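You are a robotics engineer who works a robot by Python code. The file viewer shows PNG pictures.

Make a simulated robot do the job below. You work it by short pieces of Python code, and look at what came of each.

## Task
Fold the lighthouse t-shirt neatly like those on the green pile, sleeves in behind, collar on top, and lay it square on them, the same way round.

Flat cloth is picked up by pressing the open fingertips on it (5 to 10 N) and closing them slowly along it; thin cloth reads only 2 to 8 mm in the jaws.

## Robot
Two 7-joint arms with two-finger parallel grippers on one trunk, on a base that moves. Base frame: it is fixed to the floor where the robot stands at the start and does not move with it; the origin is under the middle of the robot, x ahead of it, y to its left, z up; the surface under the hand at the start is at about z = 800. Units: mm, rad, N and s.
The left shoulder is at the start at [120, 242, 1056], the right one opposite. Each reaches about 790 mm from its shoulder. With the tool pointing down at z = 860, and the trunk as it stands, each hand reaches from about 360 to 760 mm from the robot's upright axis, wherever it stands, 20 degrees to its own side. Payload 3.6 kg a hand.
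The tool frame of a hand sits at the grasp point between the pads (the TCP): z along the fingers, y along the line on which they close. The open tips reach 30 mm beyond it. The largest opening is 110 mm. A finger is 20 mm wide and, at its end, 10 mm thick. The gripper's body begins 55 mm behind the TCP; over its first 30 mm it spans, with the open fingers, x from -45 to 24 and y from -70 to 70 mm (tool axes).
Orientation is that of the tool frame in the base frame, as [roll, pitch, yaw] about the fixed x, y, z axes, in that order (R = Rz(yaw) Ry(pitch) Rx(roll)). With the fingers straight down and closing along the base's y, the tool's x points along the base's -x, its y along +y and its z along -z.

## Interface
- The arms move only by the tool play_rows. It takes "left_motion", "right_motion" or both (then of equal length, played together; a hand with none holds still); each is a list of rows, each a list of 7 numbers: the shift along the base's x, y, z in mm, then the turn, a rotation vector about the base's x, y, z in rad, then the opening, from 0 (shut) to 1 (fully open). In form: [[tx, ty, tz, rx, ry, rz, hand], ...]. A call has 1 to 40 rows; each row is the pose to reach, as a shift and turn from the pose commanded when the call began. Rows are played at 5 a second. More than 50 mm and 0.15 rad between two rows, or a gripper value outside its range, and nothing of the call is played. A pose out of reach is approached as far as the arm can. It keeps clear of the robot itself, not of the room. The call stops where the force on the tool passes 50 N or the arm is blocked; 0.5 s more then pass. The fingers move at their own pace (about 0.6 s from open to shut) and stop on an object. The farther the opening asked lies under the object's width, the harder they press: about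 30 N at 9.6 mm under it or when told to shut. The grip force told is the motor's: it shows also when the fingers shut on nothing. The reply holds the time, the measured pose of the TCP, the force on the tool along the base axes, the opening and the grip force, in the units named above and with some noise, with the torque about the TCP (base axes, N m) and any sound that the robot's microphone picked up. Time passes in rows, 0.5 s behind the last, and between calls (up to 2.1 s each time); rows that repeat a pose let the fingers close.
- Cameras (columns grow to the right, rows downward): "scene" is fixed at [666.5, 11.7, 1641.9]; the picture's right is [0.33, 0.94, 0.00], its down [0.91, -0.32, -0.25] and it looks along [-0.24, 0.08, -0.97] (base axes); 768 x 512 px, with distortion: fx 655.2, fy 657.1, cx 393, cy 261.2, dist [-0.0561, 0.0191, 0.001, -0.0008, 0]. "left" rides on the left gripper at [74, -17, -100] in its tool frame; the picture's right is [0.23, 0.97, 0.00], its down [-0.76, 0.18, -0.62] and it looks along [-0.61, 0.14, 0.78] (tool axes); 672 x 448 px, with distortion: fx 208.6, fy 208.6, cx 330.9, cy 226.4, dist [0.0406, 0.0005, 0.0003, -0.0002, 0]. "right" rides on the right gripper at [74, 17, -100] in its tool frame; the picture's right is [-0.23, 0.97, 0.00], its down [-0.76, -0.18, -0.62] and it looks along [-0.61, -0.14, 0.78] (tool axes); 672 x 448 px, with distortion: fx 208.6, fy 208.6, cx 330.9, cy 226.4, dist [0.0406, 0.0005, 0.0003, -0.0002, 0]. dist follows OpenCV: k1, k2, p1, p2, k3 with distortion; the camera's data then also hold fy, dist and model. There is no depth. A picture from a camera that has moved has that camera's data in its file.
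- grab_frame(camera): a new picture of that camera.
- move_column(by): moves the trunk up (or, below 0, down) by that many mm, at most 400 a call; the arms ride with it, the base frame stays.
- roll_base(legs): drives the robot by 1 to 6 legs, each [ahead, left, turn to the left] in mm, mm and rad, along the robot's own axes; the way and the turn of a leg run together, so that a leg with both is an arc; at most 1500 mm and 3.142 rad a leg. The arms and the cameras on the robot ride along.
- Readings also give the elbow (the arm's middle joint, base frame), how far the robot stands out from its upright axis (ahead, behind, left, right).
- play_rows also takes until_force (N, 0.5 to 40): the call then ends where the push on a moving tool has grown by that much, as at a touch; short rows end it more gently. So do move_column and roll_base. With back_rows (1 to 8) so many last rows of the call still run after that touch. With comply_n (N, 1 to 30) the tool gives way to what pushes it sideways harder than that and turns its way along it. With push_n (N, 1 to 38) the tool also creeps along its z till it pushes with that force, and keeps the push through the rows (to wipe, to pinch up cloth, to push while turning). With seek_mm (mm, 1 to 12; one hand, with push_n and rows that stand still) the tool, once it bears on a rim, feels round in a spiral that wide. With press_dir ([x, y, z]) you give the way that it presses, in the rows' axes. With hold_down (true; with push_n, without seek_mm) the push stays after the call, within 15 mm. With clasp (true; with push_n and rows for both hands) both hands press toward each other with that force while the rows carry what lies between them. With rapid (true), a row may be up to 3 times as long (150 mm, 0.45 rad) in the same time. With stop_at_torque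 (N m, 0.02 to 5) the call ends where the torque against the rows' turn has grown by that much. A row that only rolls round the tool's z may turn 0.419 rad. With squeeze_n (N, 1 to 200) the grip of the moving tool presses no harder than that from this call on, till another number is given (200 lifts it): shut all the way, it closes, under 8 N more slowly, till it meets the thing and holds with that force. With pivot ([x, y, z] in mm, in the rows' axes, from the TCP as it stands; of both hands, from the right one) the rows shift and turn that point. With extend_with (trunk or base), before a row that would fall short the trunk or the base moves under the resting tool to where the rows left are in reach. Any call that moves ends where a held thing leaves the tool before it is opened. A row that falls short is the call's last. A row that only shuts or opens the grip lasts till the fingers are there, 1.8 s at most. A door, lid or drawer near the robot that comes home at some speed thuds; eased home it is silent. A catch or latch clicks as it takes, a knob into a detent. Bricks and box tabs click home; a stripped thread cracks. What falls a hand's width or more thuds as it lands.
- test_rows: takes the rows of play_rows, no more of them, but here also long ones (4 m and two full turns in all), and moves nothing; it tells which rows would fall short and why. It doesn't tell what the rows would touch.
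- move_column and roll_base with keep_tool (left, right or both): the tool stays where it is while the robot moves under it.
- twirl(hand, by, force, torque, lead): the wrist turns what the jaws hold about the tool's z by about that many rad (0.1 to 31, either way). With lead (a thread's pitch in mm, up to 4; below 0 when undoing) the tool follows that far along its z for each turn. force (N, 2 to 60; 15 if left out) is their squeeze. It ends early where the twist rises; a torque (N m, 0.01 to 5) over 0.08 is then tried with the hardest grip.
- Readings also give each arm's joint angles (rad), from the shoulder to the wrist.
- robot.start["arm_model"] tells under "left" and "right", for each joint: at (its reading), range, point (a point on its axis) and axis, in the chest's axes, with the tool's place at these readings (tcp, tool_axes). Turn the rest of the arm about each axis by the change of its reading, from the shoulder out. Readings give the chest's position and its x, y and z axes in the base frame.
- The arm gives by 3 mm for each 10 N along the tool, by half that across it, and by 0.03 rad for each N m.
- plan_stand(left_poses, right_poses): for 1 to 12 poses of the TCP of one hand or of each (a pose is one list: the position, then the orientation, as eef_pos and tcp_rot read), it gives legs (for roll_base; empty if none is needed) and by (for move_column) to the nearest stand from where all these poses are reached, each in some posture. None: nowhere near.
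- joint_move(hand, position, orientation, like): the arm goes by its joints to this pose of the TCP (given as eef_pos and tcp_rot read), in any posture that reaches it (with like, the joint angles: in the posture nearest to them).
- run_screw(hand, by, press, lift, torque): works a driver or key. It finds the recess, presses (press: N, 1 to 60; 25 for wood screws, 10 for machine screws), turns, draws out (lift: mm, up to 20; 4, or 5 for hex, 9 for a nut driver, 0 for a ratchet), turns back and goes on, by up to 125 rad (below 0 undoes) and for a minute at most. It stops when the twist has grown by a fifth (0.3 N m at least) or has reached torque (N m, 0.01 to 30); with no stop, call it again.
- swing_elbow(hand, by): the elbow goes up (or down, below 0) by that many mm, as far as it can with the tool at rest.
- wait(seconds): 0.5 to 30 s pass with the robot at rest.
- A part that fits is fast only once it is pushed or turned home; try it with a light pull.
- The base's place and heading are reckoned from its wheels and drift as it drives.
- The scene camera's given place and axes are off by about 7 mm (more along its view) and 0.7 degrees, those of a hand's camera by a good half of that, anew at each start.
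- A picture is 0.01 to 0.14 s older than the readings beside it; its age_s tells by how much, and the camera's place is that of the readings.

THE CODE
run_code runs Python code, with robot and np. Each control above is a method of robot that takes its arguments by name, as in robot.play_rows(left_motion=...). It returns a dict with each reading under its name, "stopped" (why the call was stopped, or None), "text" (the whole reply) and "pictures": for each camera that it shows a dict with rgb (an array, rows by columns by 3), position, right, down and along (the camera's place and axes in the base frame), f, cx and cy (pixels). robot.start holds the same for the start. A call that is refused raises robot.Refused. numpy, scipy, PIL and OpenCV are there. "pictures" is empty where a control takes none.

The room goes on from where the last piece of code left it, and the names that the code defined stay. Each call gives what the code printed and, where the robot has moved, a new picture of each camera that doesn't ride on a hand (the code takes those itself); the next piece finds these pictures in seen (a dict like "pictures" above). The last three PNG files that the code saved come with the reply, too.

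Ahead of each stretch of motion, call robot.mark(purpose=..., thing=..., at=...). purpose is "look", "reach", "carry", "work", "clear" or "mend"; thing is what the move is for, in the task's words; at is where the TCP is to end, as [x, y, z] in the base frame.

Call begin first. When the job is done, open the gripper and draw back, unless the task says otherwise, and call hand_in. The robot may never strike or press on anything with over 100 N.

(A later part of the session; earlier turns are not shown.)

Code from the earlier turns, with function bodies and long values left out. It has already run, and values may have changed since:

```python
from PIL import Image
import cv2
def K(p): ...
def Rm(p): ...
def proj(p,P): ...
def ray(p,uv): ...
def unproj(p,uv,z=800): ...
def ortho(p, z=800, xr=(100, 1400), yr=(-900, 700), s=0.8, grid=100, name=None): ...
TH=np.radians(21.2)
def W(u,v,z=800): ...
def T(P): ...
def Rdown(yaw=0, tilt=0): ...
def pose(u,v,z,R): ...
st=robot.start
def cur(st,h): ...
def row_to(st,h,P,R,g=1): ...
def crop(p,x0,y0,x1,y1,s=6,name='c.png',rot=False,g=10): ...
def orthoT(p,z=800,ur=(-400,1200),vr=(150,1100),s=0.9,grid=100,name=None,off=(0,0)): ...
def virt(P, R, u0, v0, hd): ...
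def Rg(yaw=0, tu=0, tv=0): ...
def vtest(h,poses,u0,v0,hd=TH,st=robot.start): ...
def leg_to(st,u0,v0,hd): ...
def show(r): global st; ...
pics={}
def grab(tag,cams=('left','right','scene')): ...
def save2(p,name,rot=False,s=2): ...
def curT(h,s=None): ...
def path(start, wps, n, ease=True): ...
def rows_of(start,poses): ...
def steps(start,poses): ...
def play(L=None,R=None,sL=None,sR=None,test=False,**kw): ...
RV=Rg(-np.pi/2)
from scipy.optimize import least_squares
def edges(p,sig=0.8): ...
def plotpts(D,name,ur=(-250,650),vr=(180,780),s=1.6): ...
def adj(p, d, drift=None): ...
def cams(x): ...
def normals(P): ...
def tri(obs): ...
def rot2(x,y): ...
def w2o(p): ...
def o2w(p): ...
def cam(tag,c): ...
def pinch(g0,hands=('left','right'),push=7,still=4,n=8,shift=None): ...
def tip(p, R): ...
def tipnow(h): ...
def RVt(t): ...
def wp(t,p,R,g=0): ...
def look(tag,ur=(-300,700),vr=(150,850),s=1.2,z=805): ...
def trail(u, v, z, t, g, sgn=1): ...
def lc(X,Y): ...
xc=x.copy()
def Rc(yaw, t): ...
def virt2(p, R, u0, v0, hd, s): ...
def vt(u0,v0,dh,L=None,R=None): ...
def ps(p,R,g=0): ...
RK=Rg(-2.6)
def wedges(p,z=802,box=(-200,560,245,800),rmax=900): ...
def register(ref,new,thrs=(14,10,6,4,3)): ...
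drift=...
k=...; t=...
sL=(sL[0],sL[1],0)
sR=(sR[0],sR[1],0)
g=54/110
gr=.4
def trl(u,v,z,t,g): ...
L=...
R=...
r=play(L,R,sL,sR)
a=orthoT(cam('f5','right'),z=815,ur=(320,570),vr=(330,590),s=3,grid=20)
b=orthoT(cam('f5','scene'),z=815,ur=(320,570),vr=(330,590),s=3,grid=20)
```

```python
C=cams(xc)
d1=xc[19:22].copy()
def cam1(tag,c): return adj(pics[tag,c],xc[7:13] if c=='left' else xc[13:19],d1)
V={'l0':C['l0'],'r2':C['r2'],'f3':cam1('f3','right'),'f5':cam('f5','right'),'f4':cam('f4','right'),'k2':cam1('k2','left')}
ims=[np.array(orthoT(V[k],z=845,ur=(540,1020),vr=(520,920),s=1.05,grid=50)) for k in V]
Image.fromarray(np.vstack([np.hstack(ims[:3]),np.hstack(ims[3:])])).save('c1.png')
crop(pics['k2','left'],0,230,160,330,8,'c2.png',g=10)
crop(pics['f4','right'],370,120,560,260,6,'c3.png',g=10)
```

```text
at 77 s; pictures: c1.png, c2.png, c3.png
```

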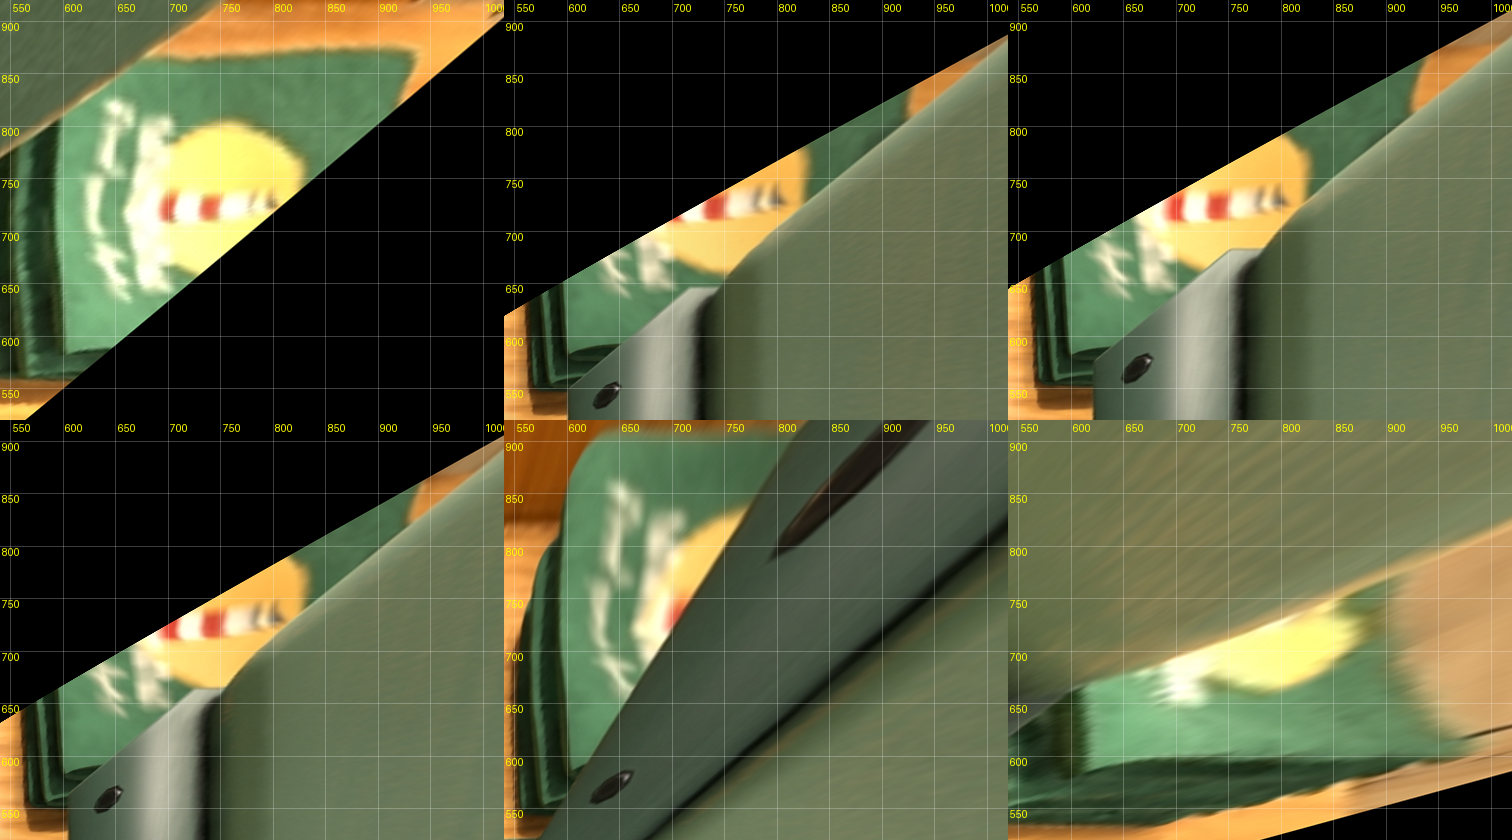

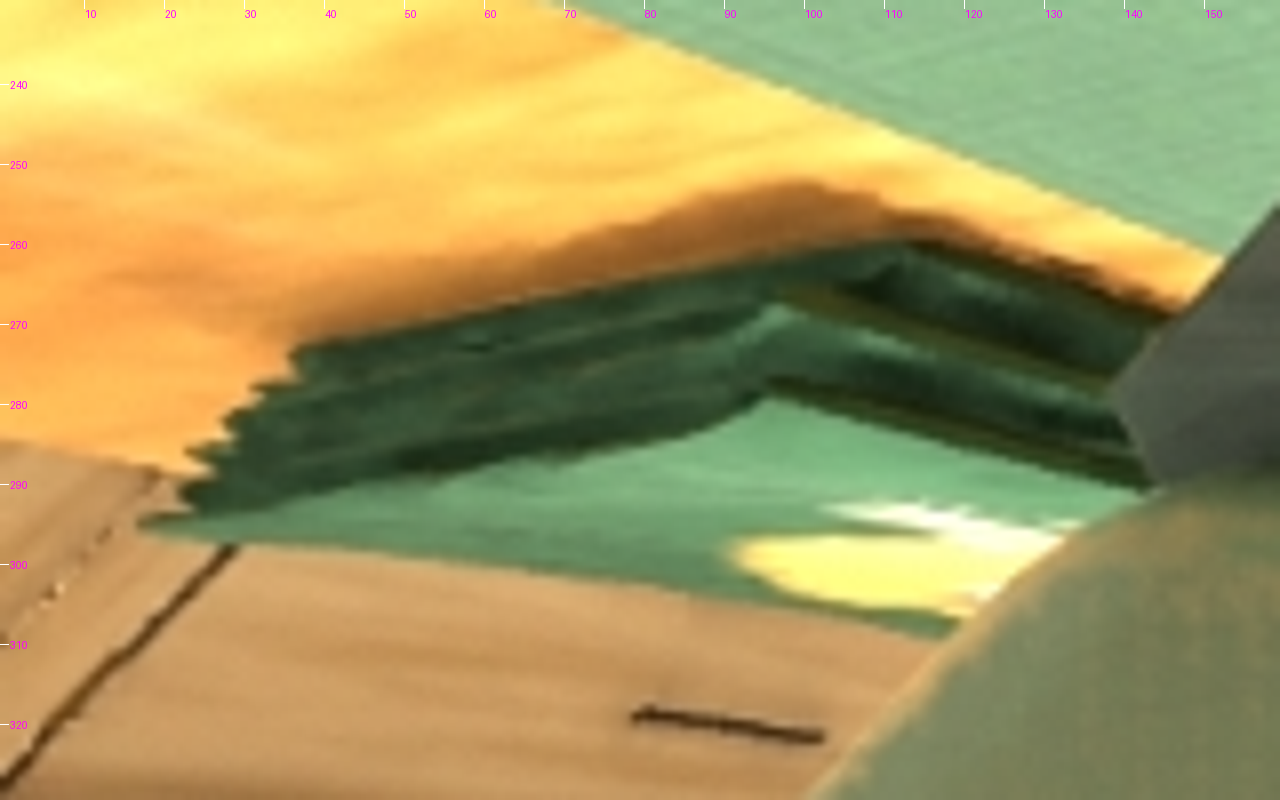

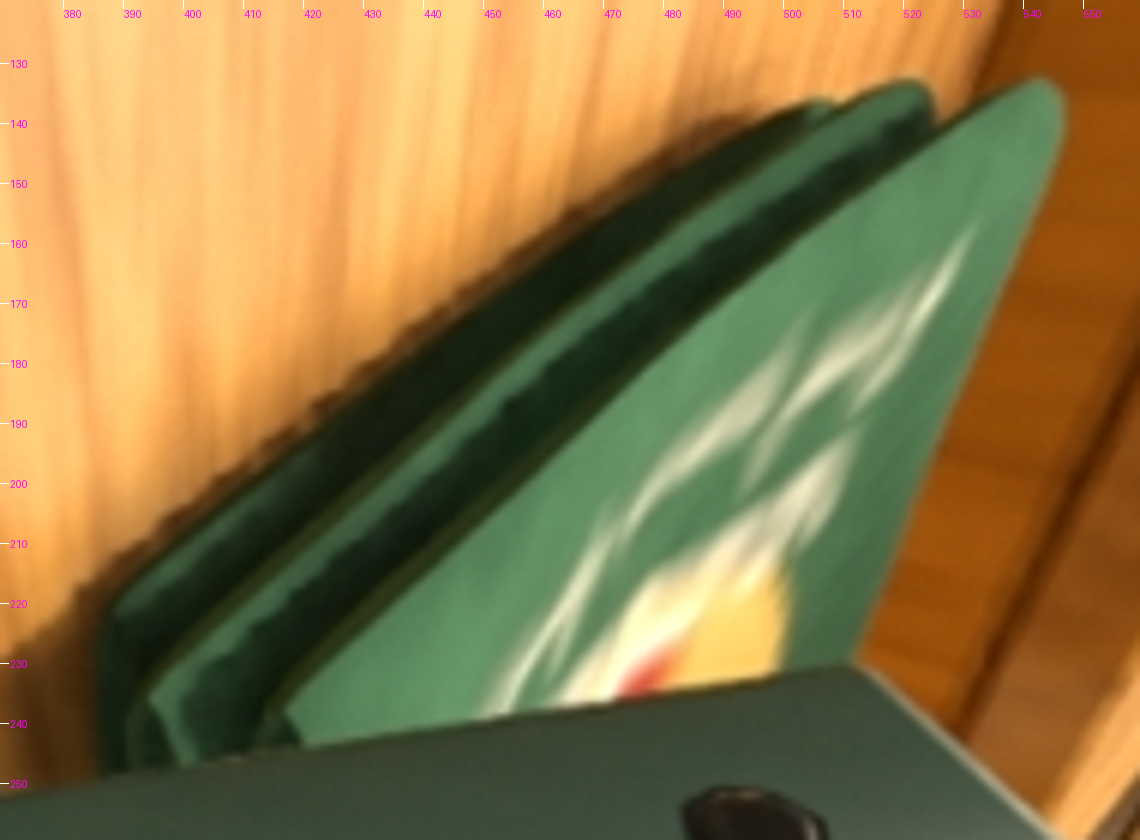

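```python
ck=cam1('k2','left')
print('pile bottom near edge',T(unproj(ck,[(112,259.5),(35.5,273)],800)).round(), 'top corner',T(unproj(ck,[(17,295)],848)).round())
sL=curT('left'); sR=curT('right'); g=66/110; gr=76/110
R0_=Rg(0)
L=path(sL,[wp(.25,(34,470,842),RK,g),wp(.44,(32,476,812),RK,g),wp(.52,(36,462,811.5),RK,g),wp(.72,(52,403,811.5),RK,g),wp(.88,(65,355,813.5),Rc(-2.6,.15),g),wp(1,(66,352,868),Rc(-2.45,.15),g)],30,ease=False)
R=path(sR,[wp(.25,(478,505,858),Rg(-.55),gr),wp(.42,(466,528,822),R0_,gr),wp(.5,(466,522,809),R0_,gr),wp(.72,(466,478,808.5),R0_,gr),wp(.88,(466,442,811),R0_,gr),wp(1,(470,438,868),R0_,gr)],30,ease=False)
robot.mark(purpose='work',thing='lighthouse t-shirt, smooth the far cuff and the far edge flat',at=W(*L[-1][0]).tolist())
r=play(L,R,sL,sR)
if r: look('k3')
```

```text
pile bottom near edge [[625. 591. 800.]
 [916. 581. 800.]] top corner [[945. 592. 848.]]
L steps (np.float64(21.3), 0.042)
R steps (np.float64(22.3), 0.136)
test: every row is in reach
t 84.0 stopped None base uv [464.2   6.8] hd -15.2 chest [ 487.  103. 1065.]
left [ 70.4 358.8 895.3] F [0.8 0.4 1.7] w 65.5 gf 0.0 q [1.459, 2.211, -1.269, 2.354, 2.398, -1.758, -1.503]
right [478.2 436.8 895.6] F [ 0.7  0.4 -0.1] w 75.7 gf 0.0 q [2.131, -0.07, -1.754, 1.641, -1.778, 1.616, -2.229]
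["left joints allow a turn about the tool's z of: [2.269, -5.236]", "right joints allow a turn about the tool's z of: [5.76, -0.698]"]
tips [ 64.9 354.8 865.6] [469.9 435.7 865.6]
at 84 s; pictures: scene, l.png, r.png, top.png
```

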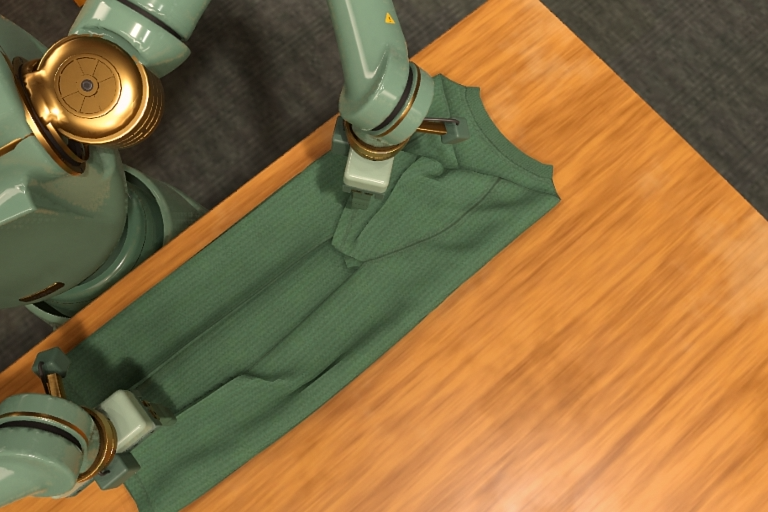

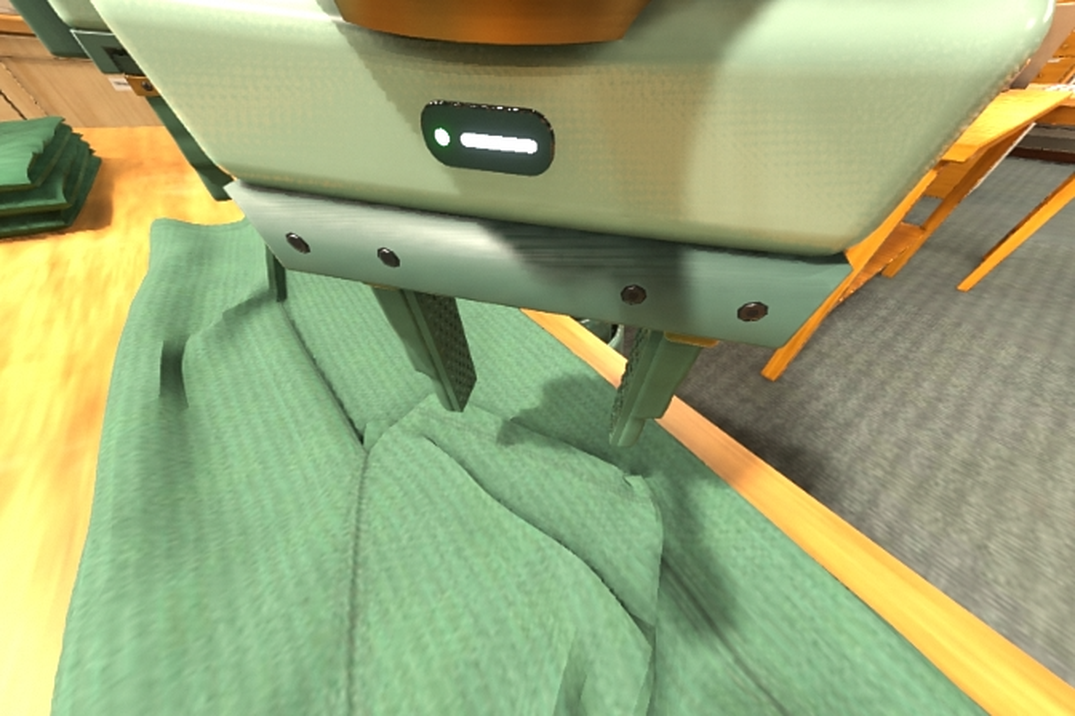

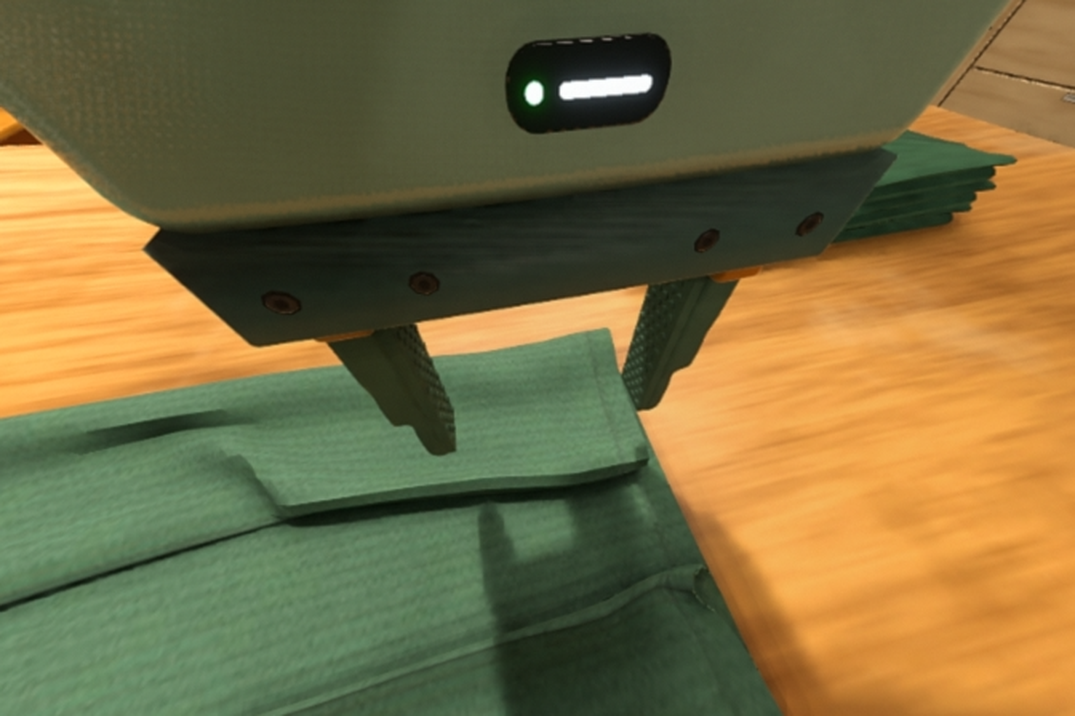

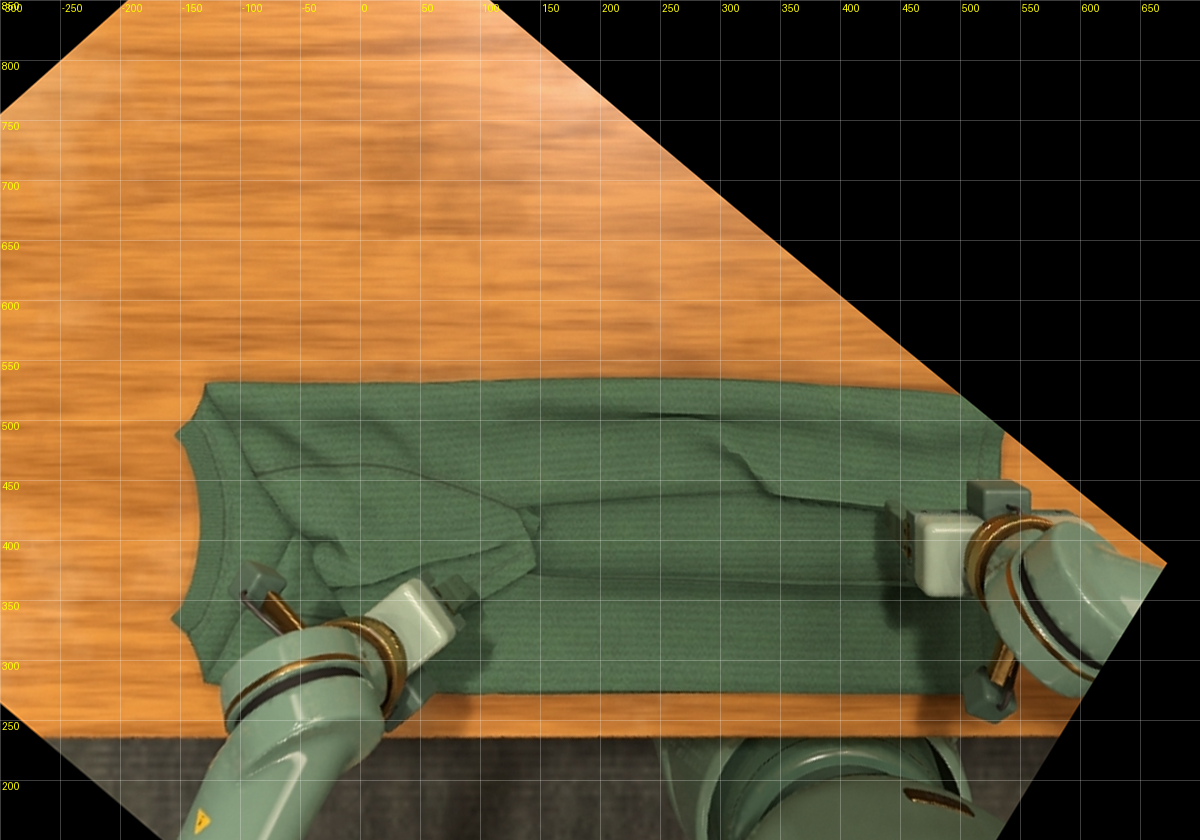

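```python
c4=cam('f4','right'); cp=cam('pre2','right'); cg=cam('g2','right')
crop(pics['pre2','right'],520,180,672,330,7,'c1.png',g=10)
a=orthoT(cp,z=803,ur=(540,800),vr=(540,960),s=1.8,grid=20); b=orthoT(c4,z=803,ur=(540,800),vr=(540,960),s=1.8,grid=20); c_=orthoT(cp,z=848,ur=(540,800),vr=(540,960),s=1.8,grid=20)
Image.fromarray(np.hstack([np.array(a),np.array(b),np.array(c_)])).save('c2.png')
orthoT(cam('k3','scene'),z=810,ur=(-200,560),vr=(230,600),s=2,grid=20,name='c3.png')
print(T(cp['position']),T(c4['position']))
```

```text
[444.51940167 629.37875952 973.97396827] [446.52834057 447.58419193 940.42364979]
at 84 s; pictures: c1.png, c2.png, c3.png
```

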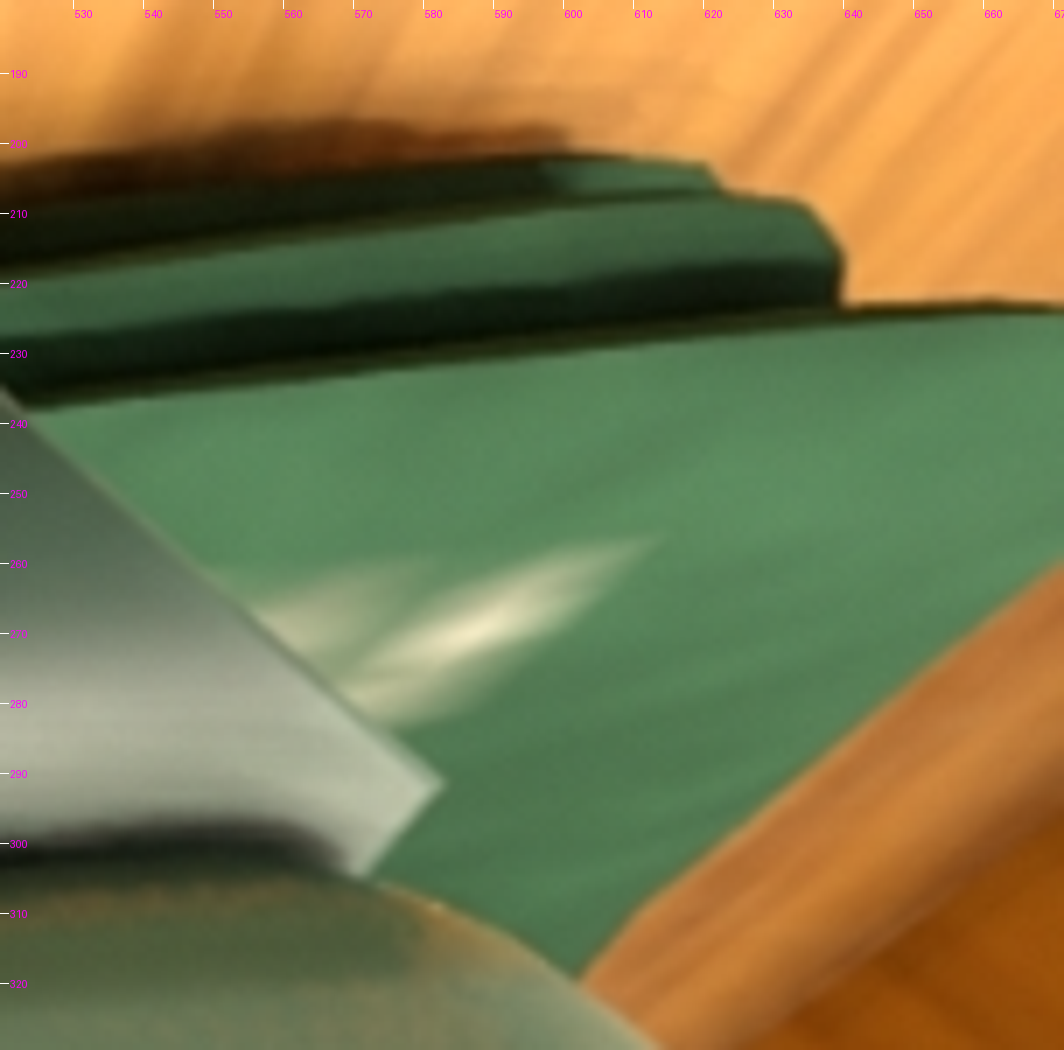

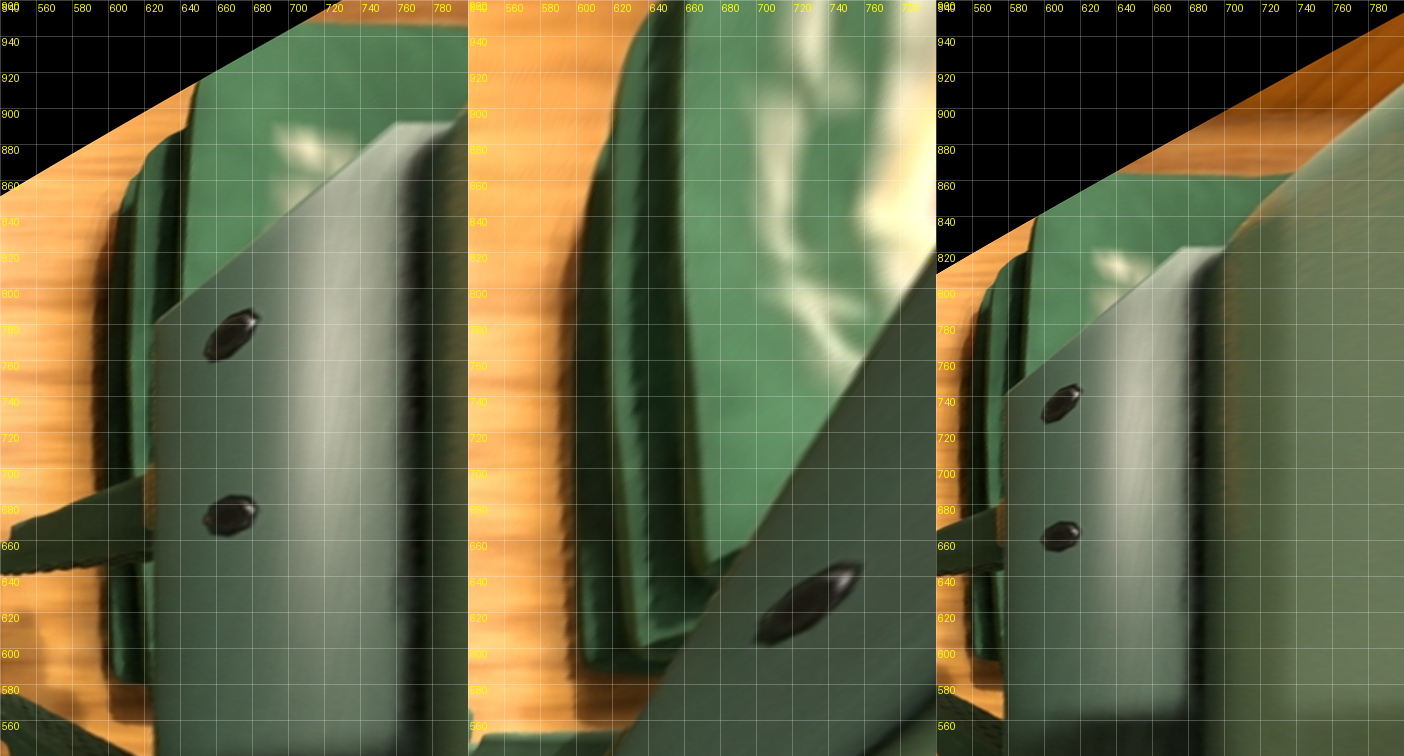

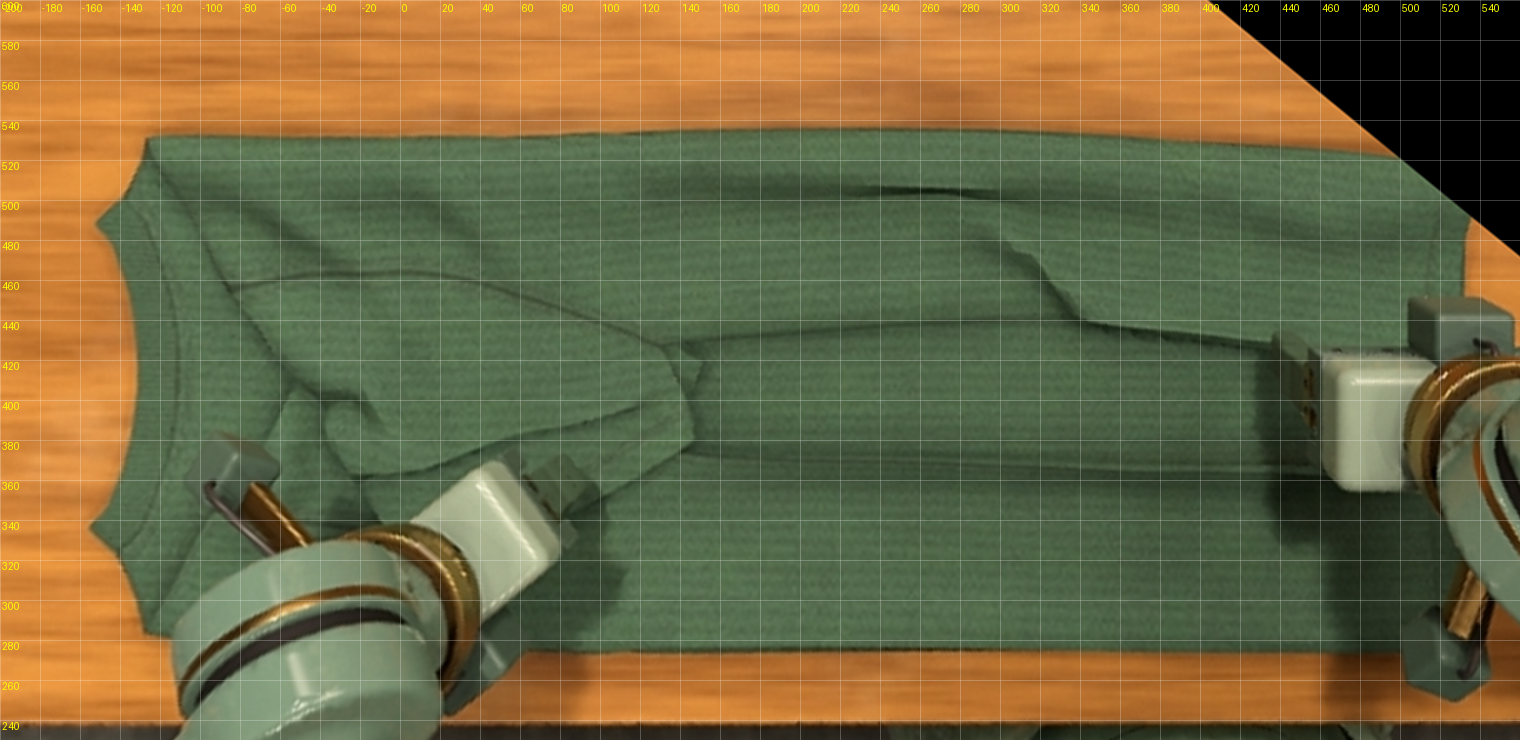

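```python
def Rt_(tv,tu=0,yaw=0): return Rg(yaw,tu,tv)   # tv>0: rotation about +v
print(T(Rt_(0.3).as_matrix()[:,2]).round(2))
def foldposes(v,ride):
    return [ps((497,v,860),R0_),ps((497,v,804),R0_),ps((495,v,930),R0_),ps((480,v,1055),R0_),ps((400,v,1070),R0_),ps((480-(230-ride),v,1050),R0_),ps((480-(230-ride)-130,v,940),Rt_(.1)),ps((480-(230-ride)-255,v,825),Rt_(.3))]
for u0,v0,dh in [(737,5,55),(760,5,55),(737,5,45),(760,5,65),(780,0,55),(720,-30,45)]:
    print(u0,v0,dh,vt(u0,v0,np.radians(dh),foldposes(286,150),foldposes(511,150)))
```

```text
[-0.3   0.   -0.96]
737 5 55 left hand would fall short: row 1, 2, 3, 4, 5, 6, 7 (row 1: joint 4 at its end (1 is at the shoulder); short by 518.0 mm and 1.1 rad; another posture of the arm reaches the last pose; with extend_with the robot looks for a place from which the rows are in reach)
right hand would fall short: row 8 (row 8: the arm is stretched; short by 30.0 mm and 0.035 rad; the last pose is in reach with the trunk moved by -50.0 mm; with extend_with the robot looks for a place from which the rows are in reach)
760 5 55 left hand would fall short: row 1, 2, 3, 4, 5, 6 (row 1: joint 4 at its end (1 is at the shoulder); short by 507.0 mm and 1.1 rad; another posture of the arm reaches the last pose; with extend_with the robot looks for a place from which the rows are in reach)
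right hand would fall short: row 8 (row 8: the arm is stretched; short by 79.0 mm and 0.087 rad; the last pose is in reach with the trunk moved by -100.0 mm; with extend_with the robot looks for a place from which the rows are in reach)
737 5 45 left hand would fall short: row 1, 2, 3, 4, 5, 6 (row 1: joint 4 at its end (1 is at the shoulder); short by 457.0 mm and 1.239 rad; another posture of the arm reaches the last pose; with extend_with the robot looks for a place from which the rows are in reach)
right hand would fall short: row 8 (row 8: the arm is stretched; short by 146.0 mm and 0.175 rad; no clear posture reaches the last pose from here; it does with the base 100.0 mm ahead and 0.0 to the left and the trunk moved by -150.0; with extend_with the robot looks for a place from which the rows are in reach)
760 5 65 left hand would fall short: row 1, 2, 3, 4, 5, 6, 7 (row 1: joint 4 at its end (1 is at the shoulder); short by 568.0 mm and 0.977 rad; the last pose is in reach with the trunk moved by -50.0 mm; with extend_with the robot looks for a place from which the rows are in reach)
780 0 55 left hand would fall short: row 1, 2, 3, 4, 5 (row 1: joint 4 at its end (1 is at the shoulder); short by 502.0 mm and 1.1 rad; another posture of the arm reaches the last pose; with extend_with the robot looks for a place from which the rows are in reach)
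right hand would fall short: row 8 (row 8: the arm is stretched; short by 132.0 mm and 0.157 rad; no clear posture reaches the last pose from here; it does with the base 100.0 mm ahead and 0.0 to the left and the trunk moved by -150.0; with extend_with the robot looks for a place from which the rows are in reach)
720 -30 45 left hand would fall short: row 1, 2, 3, 4, 5, 6 (row 1: joint 4 at its end (1 is at the shoulder); short by 495.0 mm and 1.239 rad; another posture of the arm reaches the last pose; with extend_with the robot looks for a place from which the rows are in reach)
right hand would fall short: row 8 (row 8: the arm is stretched; short by 148.0 mm and 0.175 rad; no clear posture reaches the last pose from here; it does with the base 100.0 mm ahead and 0.0 to the left and the trunk moved by -150.0; with extend_with the robot looks for a place from which the rows are in reach)
at 84 s; pictures: scene
```

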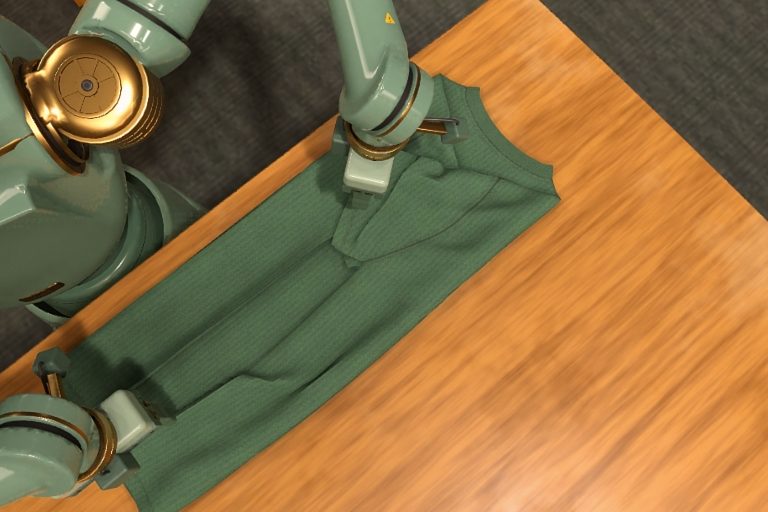

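```python
def rel(u0,v0,dh,f,l,z):  # world point from robot-relative
    return (u0-f*np.sin(dh)-l*np.cos(dh),v0+f*np.cos(dh)-l*np.sin(dh),z)
def foldposes(v,ride,tl=.3):
    return [ps((497,v,860),R0_),ps((497,v,804),R0_),ps((495,v,930),R0_),ps((480,v,1055),R0_),ps((480-(230-ride),v,1050),R0_),ps((480-(230-ride)-130,v,940),Rt_(tl/3)),ps((480-(230-ride)-255,v,825),Rt_(tl))]
for u0,v0,dh in [(737,5,55),(760,5,55),(720,5,55),(760,5,65),(780,5,65),(720,-20,50)]:
    d=np.radians(dh)
    viaL=[ps(rel(u0,v0,d,400,400,880),Rg(d-1.7)),ps(rel(u0,v0,d,430,150,880),Rg(d-1.2))]
    viaR=[ps(rel(u0,v0,d,480,-150,880),R0_),ps(rel(u0,v0,d,487,-270,880),R0_)]
    print(u0,v0,dh,vt(u0,v0,d,viaL+foldposes(286,230),viaR+foldposes(511,230)))
```

```text
737 5 55 every row is in reach
760 5 55 every row is in reach
720 5 55 every row is in reach
760 5 65 every row is in reach
780 5 65 every row is in reach
720 -20 50 every row is in reach
at 84 s; pictures: scene
```

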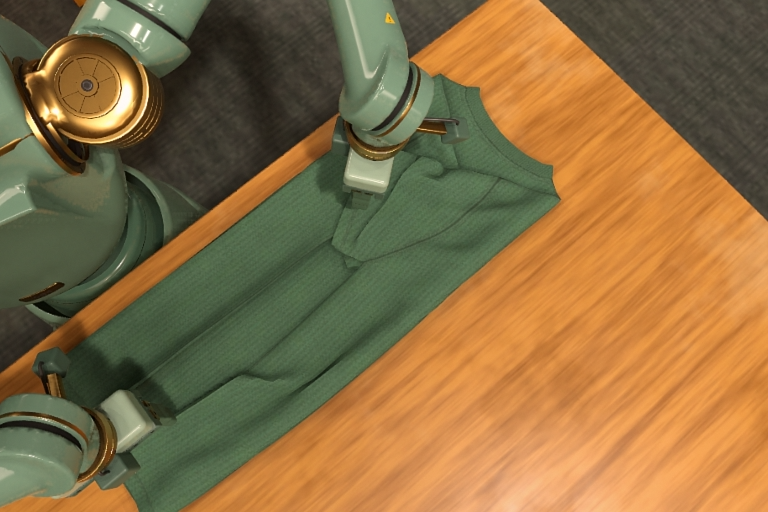

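```python
b=w2o((722,0,0)); lg=leg_to(st,b[0],b[1],TH+np.radians(55)); print(lg)
robot.mark(purpose='reach',thing='lighthouse t-shirt, both hem corners',at=W(*tip((497,511,806),R0_)).tolist())
r=robot.roll_base(legs=[lg],keep_tool='right'); show(r)
look('b3')
```

```text
[-102.26984142996133, -264.7893347052353, 1.2249408900196792]
t 94.4 stopped None base uv [725.7   2.7] hd 56.5 chest [ 641.   58. 1066.]
left [ 266.8 -256.3  896.1] F [ 0.  -0.4 -0.2] w 65.5 gf 0.1 q [1.459, 2.211, -1.269, 2.354, 2.398, -1.758, -1.503]
right [465.8 432.6 895.6] F [-0.5 -0.1 -0.6] w 75.7 gf 0.0 q [2.222, 0.915, -1.911, 2.161, -1.922, 1.691, -1.494]
tips [ 262.  -255.5  866.4] [457.4 431.7 865.6]
at 94 s; pictures: scene, l.png, r.png, top.png
```

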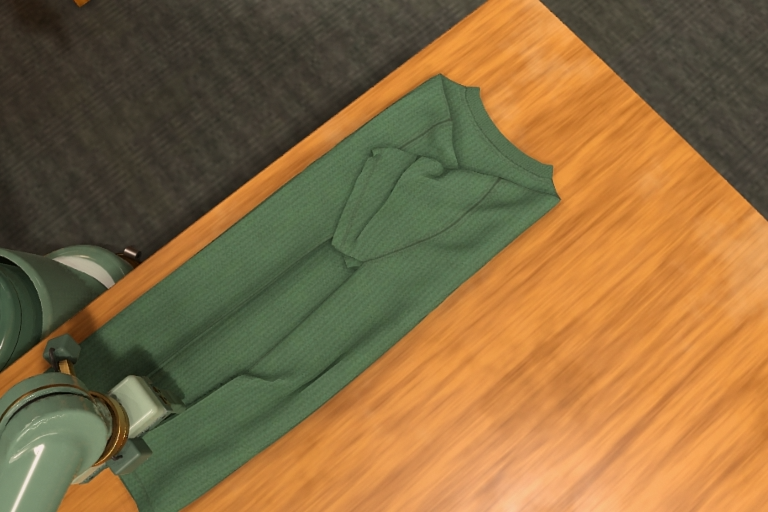

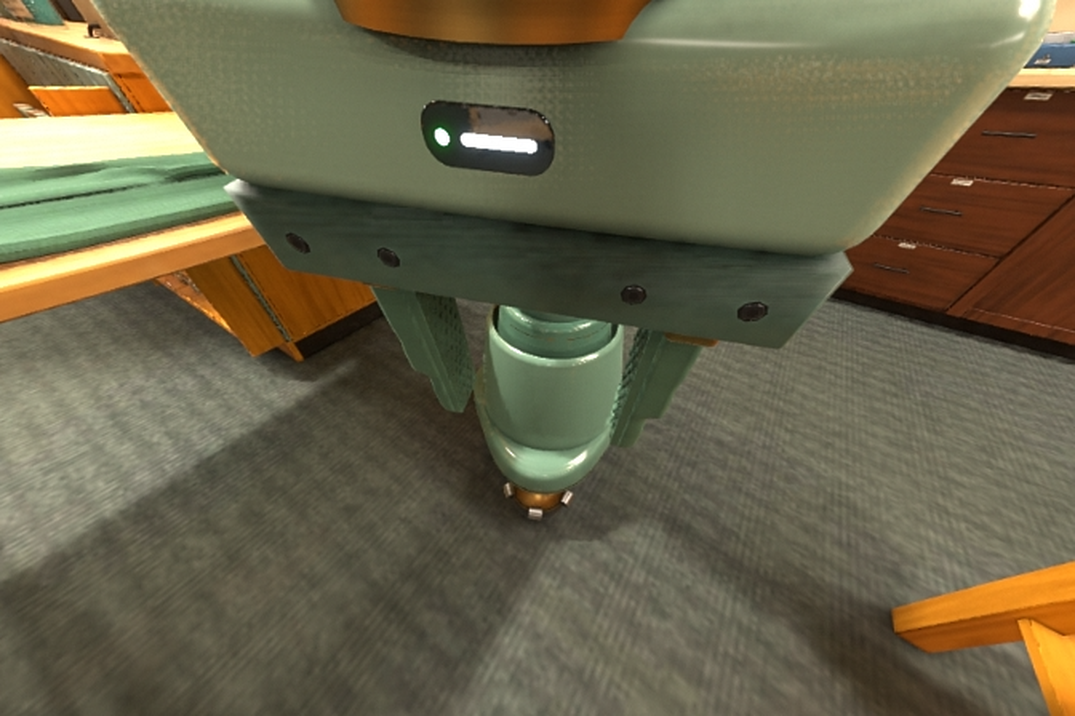

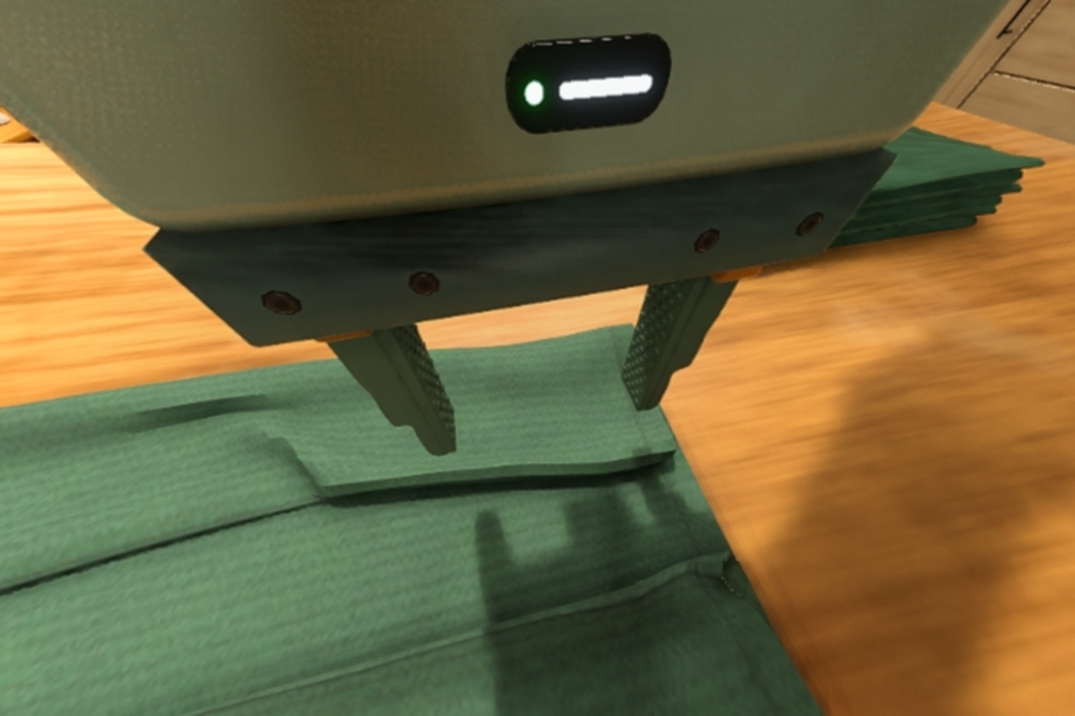

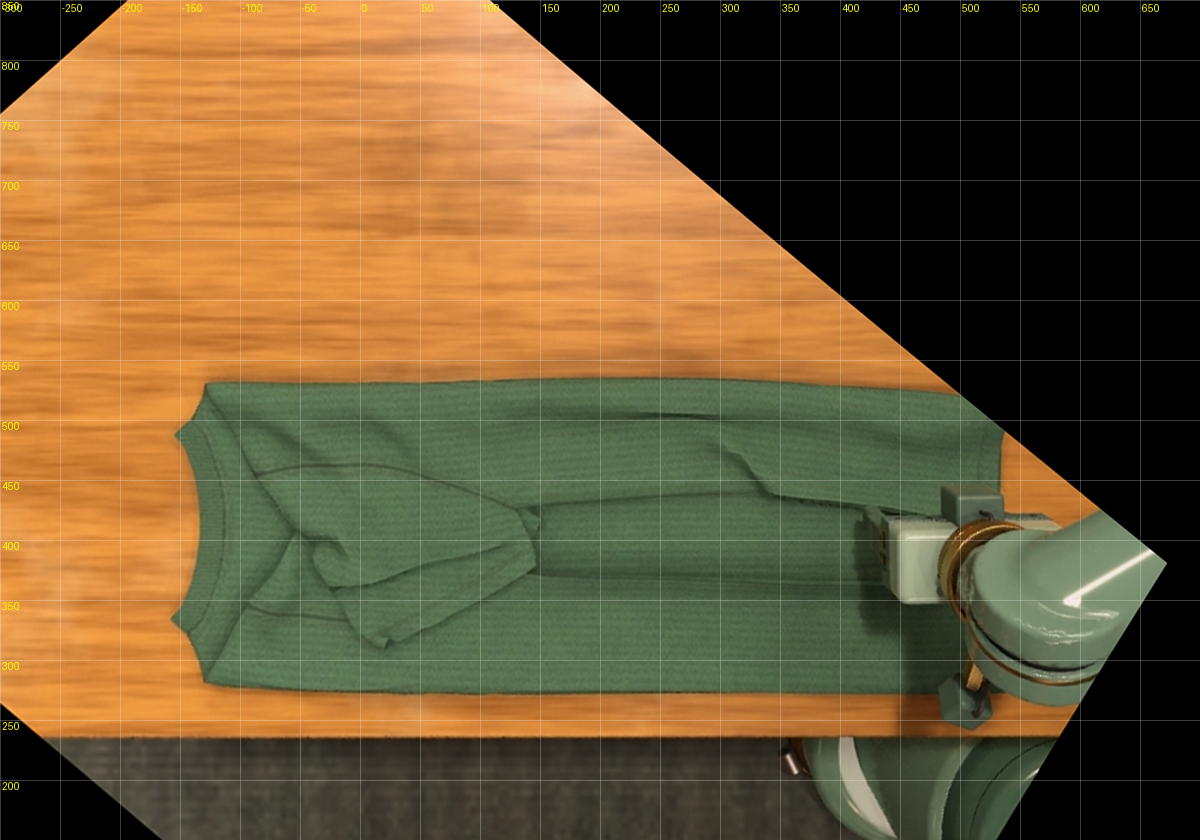

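```python
def gripmask(p,c):
    m=np.zeros(p['rgb'].shape[:2],np.uint8)
    if c=='right': poly=[(0,0),(671,0),(671,380),(575,300),(520,225),(470,225),(470,150),(190,150),(190,270),(140,285),(60,380),(0,440)]
    else: poly=[(0,0),(671,0),(671,440),(600,440),(535,330),(490,225),(430,225),(420,160),(230,160),(220,225),(170,225),(120,290),(0,420)]
    cv2.fillPoly(m,[np.array(poly)],255); return m
def feat_reg(pa,pb,c,z=803,ur=(300,800),vr=(240,700),s=1.5):
    ims=[]
    for p in (pa,pb):
        q=dict(p); q['rgb']=np.dstack([gripmask(p,c)]*3)
        m=np.array(orthoT(q,z=z,ur=ur,vr=vr,s=s,grid=0))[...,0]>250
        a=np.array(orthoT(p,z=z,ur=ur,vr=vr,s=s,grid=0)).astype(np.float32)
        f=(a[...,0]-a[...,1])/(a.sum(2)+20); ims.append((cv2.GaussianBlur(f,(0,0),2),cv2.erode(m.astype(np.uint8),np.ones((11,11)))))
    from scipy.ndimage import map_coordinates
    yy,xx=np.nonzero(ims[1][1]); yy=yy[::5]; xx=xx[::5]
    P=np.c_[ur[0]+(xx+.5)/s,vr[1]-(yy+.5)/s]; val=ims[1][0][yy,xx]; cc=np.array([300,400.])
    def f(y):
        a=y[2]; Q=(P-cc)@np.array([[np.cos(a),np.sin(a)],[-np.sin(a),np.cos(a)]])+cc+y[:2]
        co=[(vr[1]-Q[:,1])*s-.5,(Q[:,0]-ur[0])*s-.5]
        return (map_coordinates(ims[0][0],co,order=1)-val)*map_coordinates(ims[0][1].astype(float),co,order=1)
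    so=least_squares(f,np.zeros(3),x_scale=[1,1,.003],diff_step=None,loss='soft_l1',f_scale=.02)
    return so.x
pa=cam('k3','right'); y=feat_reg(pa,cam('b3','right'),'right'); print(y); drift=drift+y; print(drift)
a=orthoT(pa,z=806,ur=(380,620),vr=(240,600),s=2.4,grid=20); b=orthoT(cam('b3','right'),z=806,ur=(380,620),vr=(240,600),s=2.4,grid=20)
Image.fromarray(np.hstack([np.array(a),np.array(b)])).save('c1.png')
print(tipnow('right'))
```

```text
[-3.15481700e-15  6.89250319e-15 -1.53617066e-16]
[-8.21892696e+00 -8.19005971e-01 -8.31994527e-04]
[457.41621212 431.71250814 865.60048417]
at 94 s; pictures: c1.png
```

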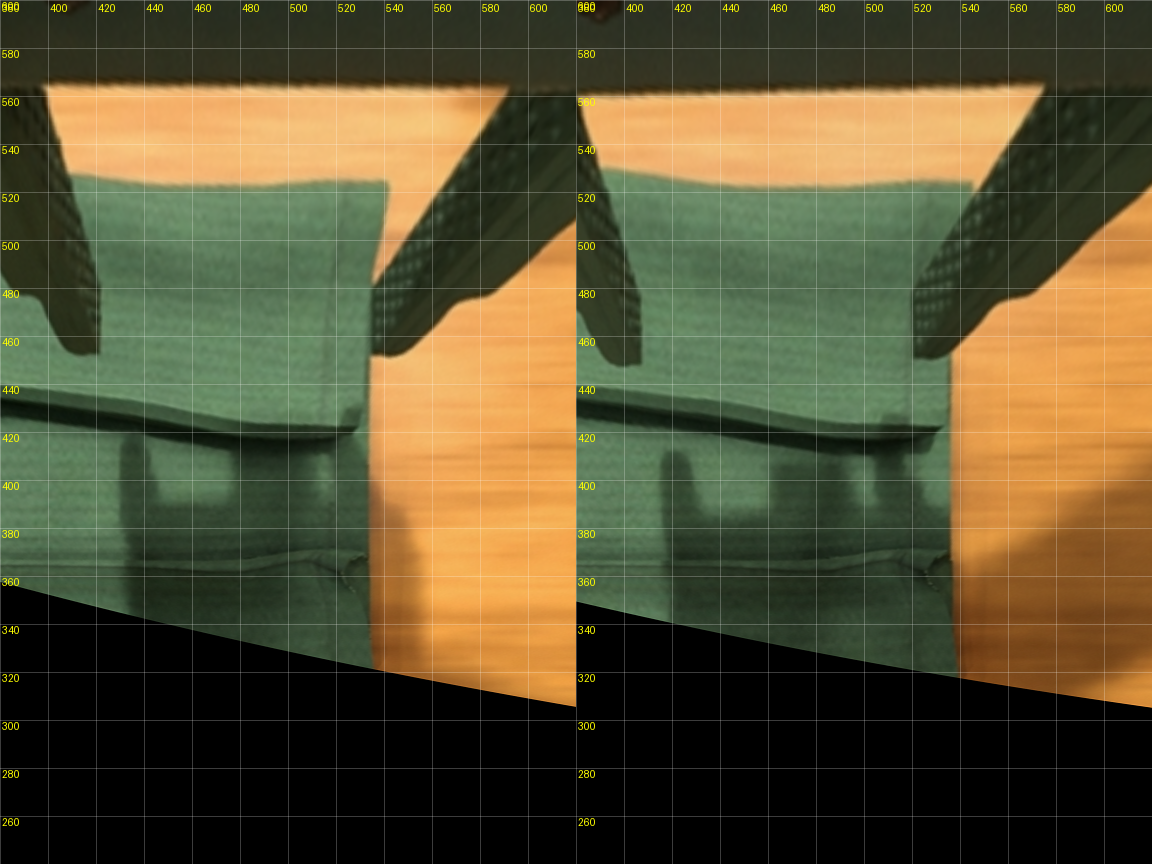

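```python
drift[0]-=2.5
g0=64/110
sL=curT('left'); sR=curT('right')
L=path(sL,[wp(.3,(215,-100,885),Rg(-.85),g0),wp(.62,(320,130,885),Rg(-.35),g0),wp(1,(488,285,848),R0_,g0)],22)
R=path(sR,[wp(.6,(486,505,862),R0_,g0),wp(1,(490,510,848),R0_,g0)],22)
r=play(L,R,sL,sR)
if r:
    look('pre3')
    a=orthoT(cam('pre3','left'),z=806,ur=(380,620),vr=(200,600),s=2.2,grid=20); b=orthoT(cam('pre3','right'),z=806,ur=(380,620),vr=(200,600),s=2.2,grid=20)
    Image.fromarray(np.hstack([np.array(a),np.array(b)])).save('top.png')
```

```text
L steps (np.float64(51.4), 0.09)
R steps (np.float64(8.2), 0.002)
test: every row is in reach
Traceback (most recent call last):
  File "code46", line 7, in <module>
    r=play(L,R,sL,sR)
  File "code10", line 31, in play
    r=robot.play_rows(**a,**kw); show(r); return r
Refused: row 11 steps farther than a row can; nothing moved
at 94 s; pictures: scene
```

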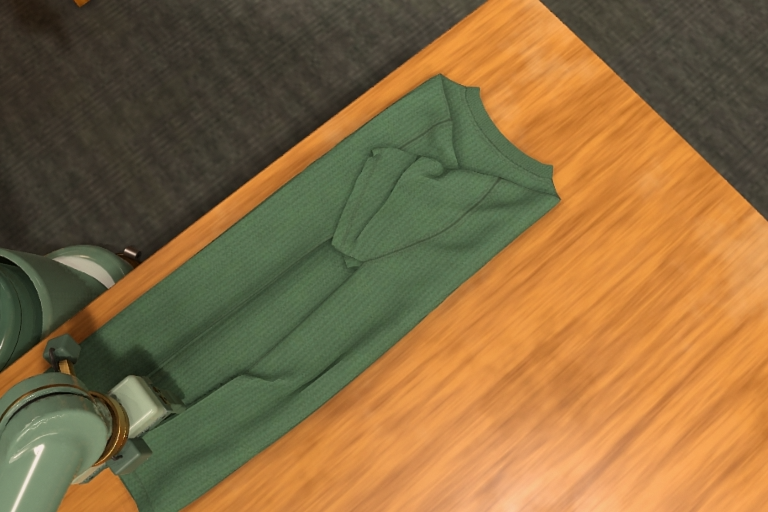

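```python
L=path(sL,[wp(.3,(215,-100,885),Rg(-.85),g0),wp(.62,(320,130,885),Rg(-.35),g0),wp(1,(488,285,848),R0_,g0)],24)
R=path(sR,[wp(.6,(486,505,862),R0_,g0),wp(1,(490,510,848),R0_,g0)],24)
r=play(L,R,sL,sR)
if r:
    look('pre3')
    a=orthoT(cam('pre3','left'),z=806,ur=(380,620),vr=(200,600),s=2.2,grid=20); b=orthoT(cam('pre3','right'),z=806,ur=(380,620),vr=(200,600),s=2.2,grid=20)
    Image.fromarray(np.hstack([np.array(a),np.array(b)])).save('top.png')
```

```text
L steps (np.float64(47.2), 0.083)
R steps (np.float64(7.5), 0.002)
test: every row is in reach
t 99.7 stopped None base uv [725.7   2.7] hd 56.5 chest [ 641.   58. 1066.]
left [501.6 285.3 877.1] F [ 0.9 -0.  -0.1] w 63.9 gf 0.0 q [1.78, -0.157, -1.496, 1.801, 2.213, -2.058, 1.653]
right [500.2 511.5 879.4] F [0.4 0.6 0.4] w 63.8 gf 0.1 q [2.244, 1.126, -2.005, 2.089, -1.979, 1.703, -1.756]
["left joints allow a turn about the tool's z of: [5.061, -2.269]", "right joints allow a turn about the tool's z of: [4.887, -1.222]"]
tips [490.8 284.3 847.1] [489.6 510.4 849.4]
at 100 s; pictures: scene, l.png, r.png, top.png
```

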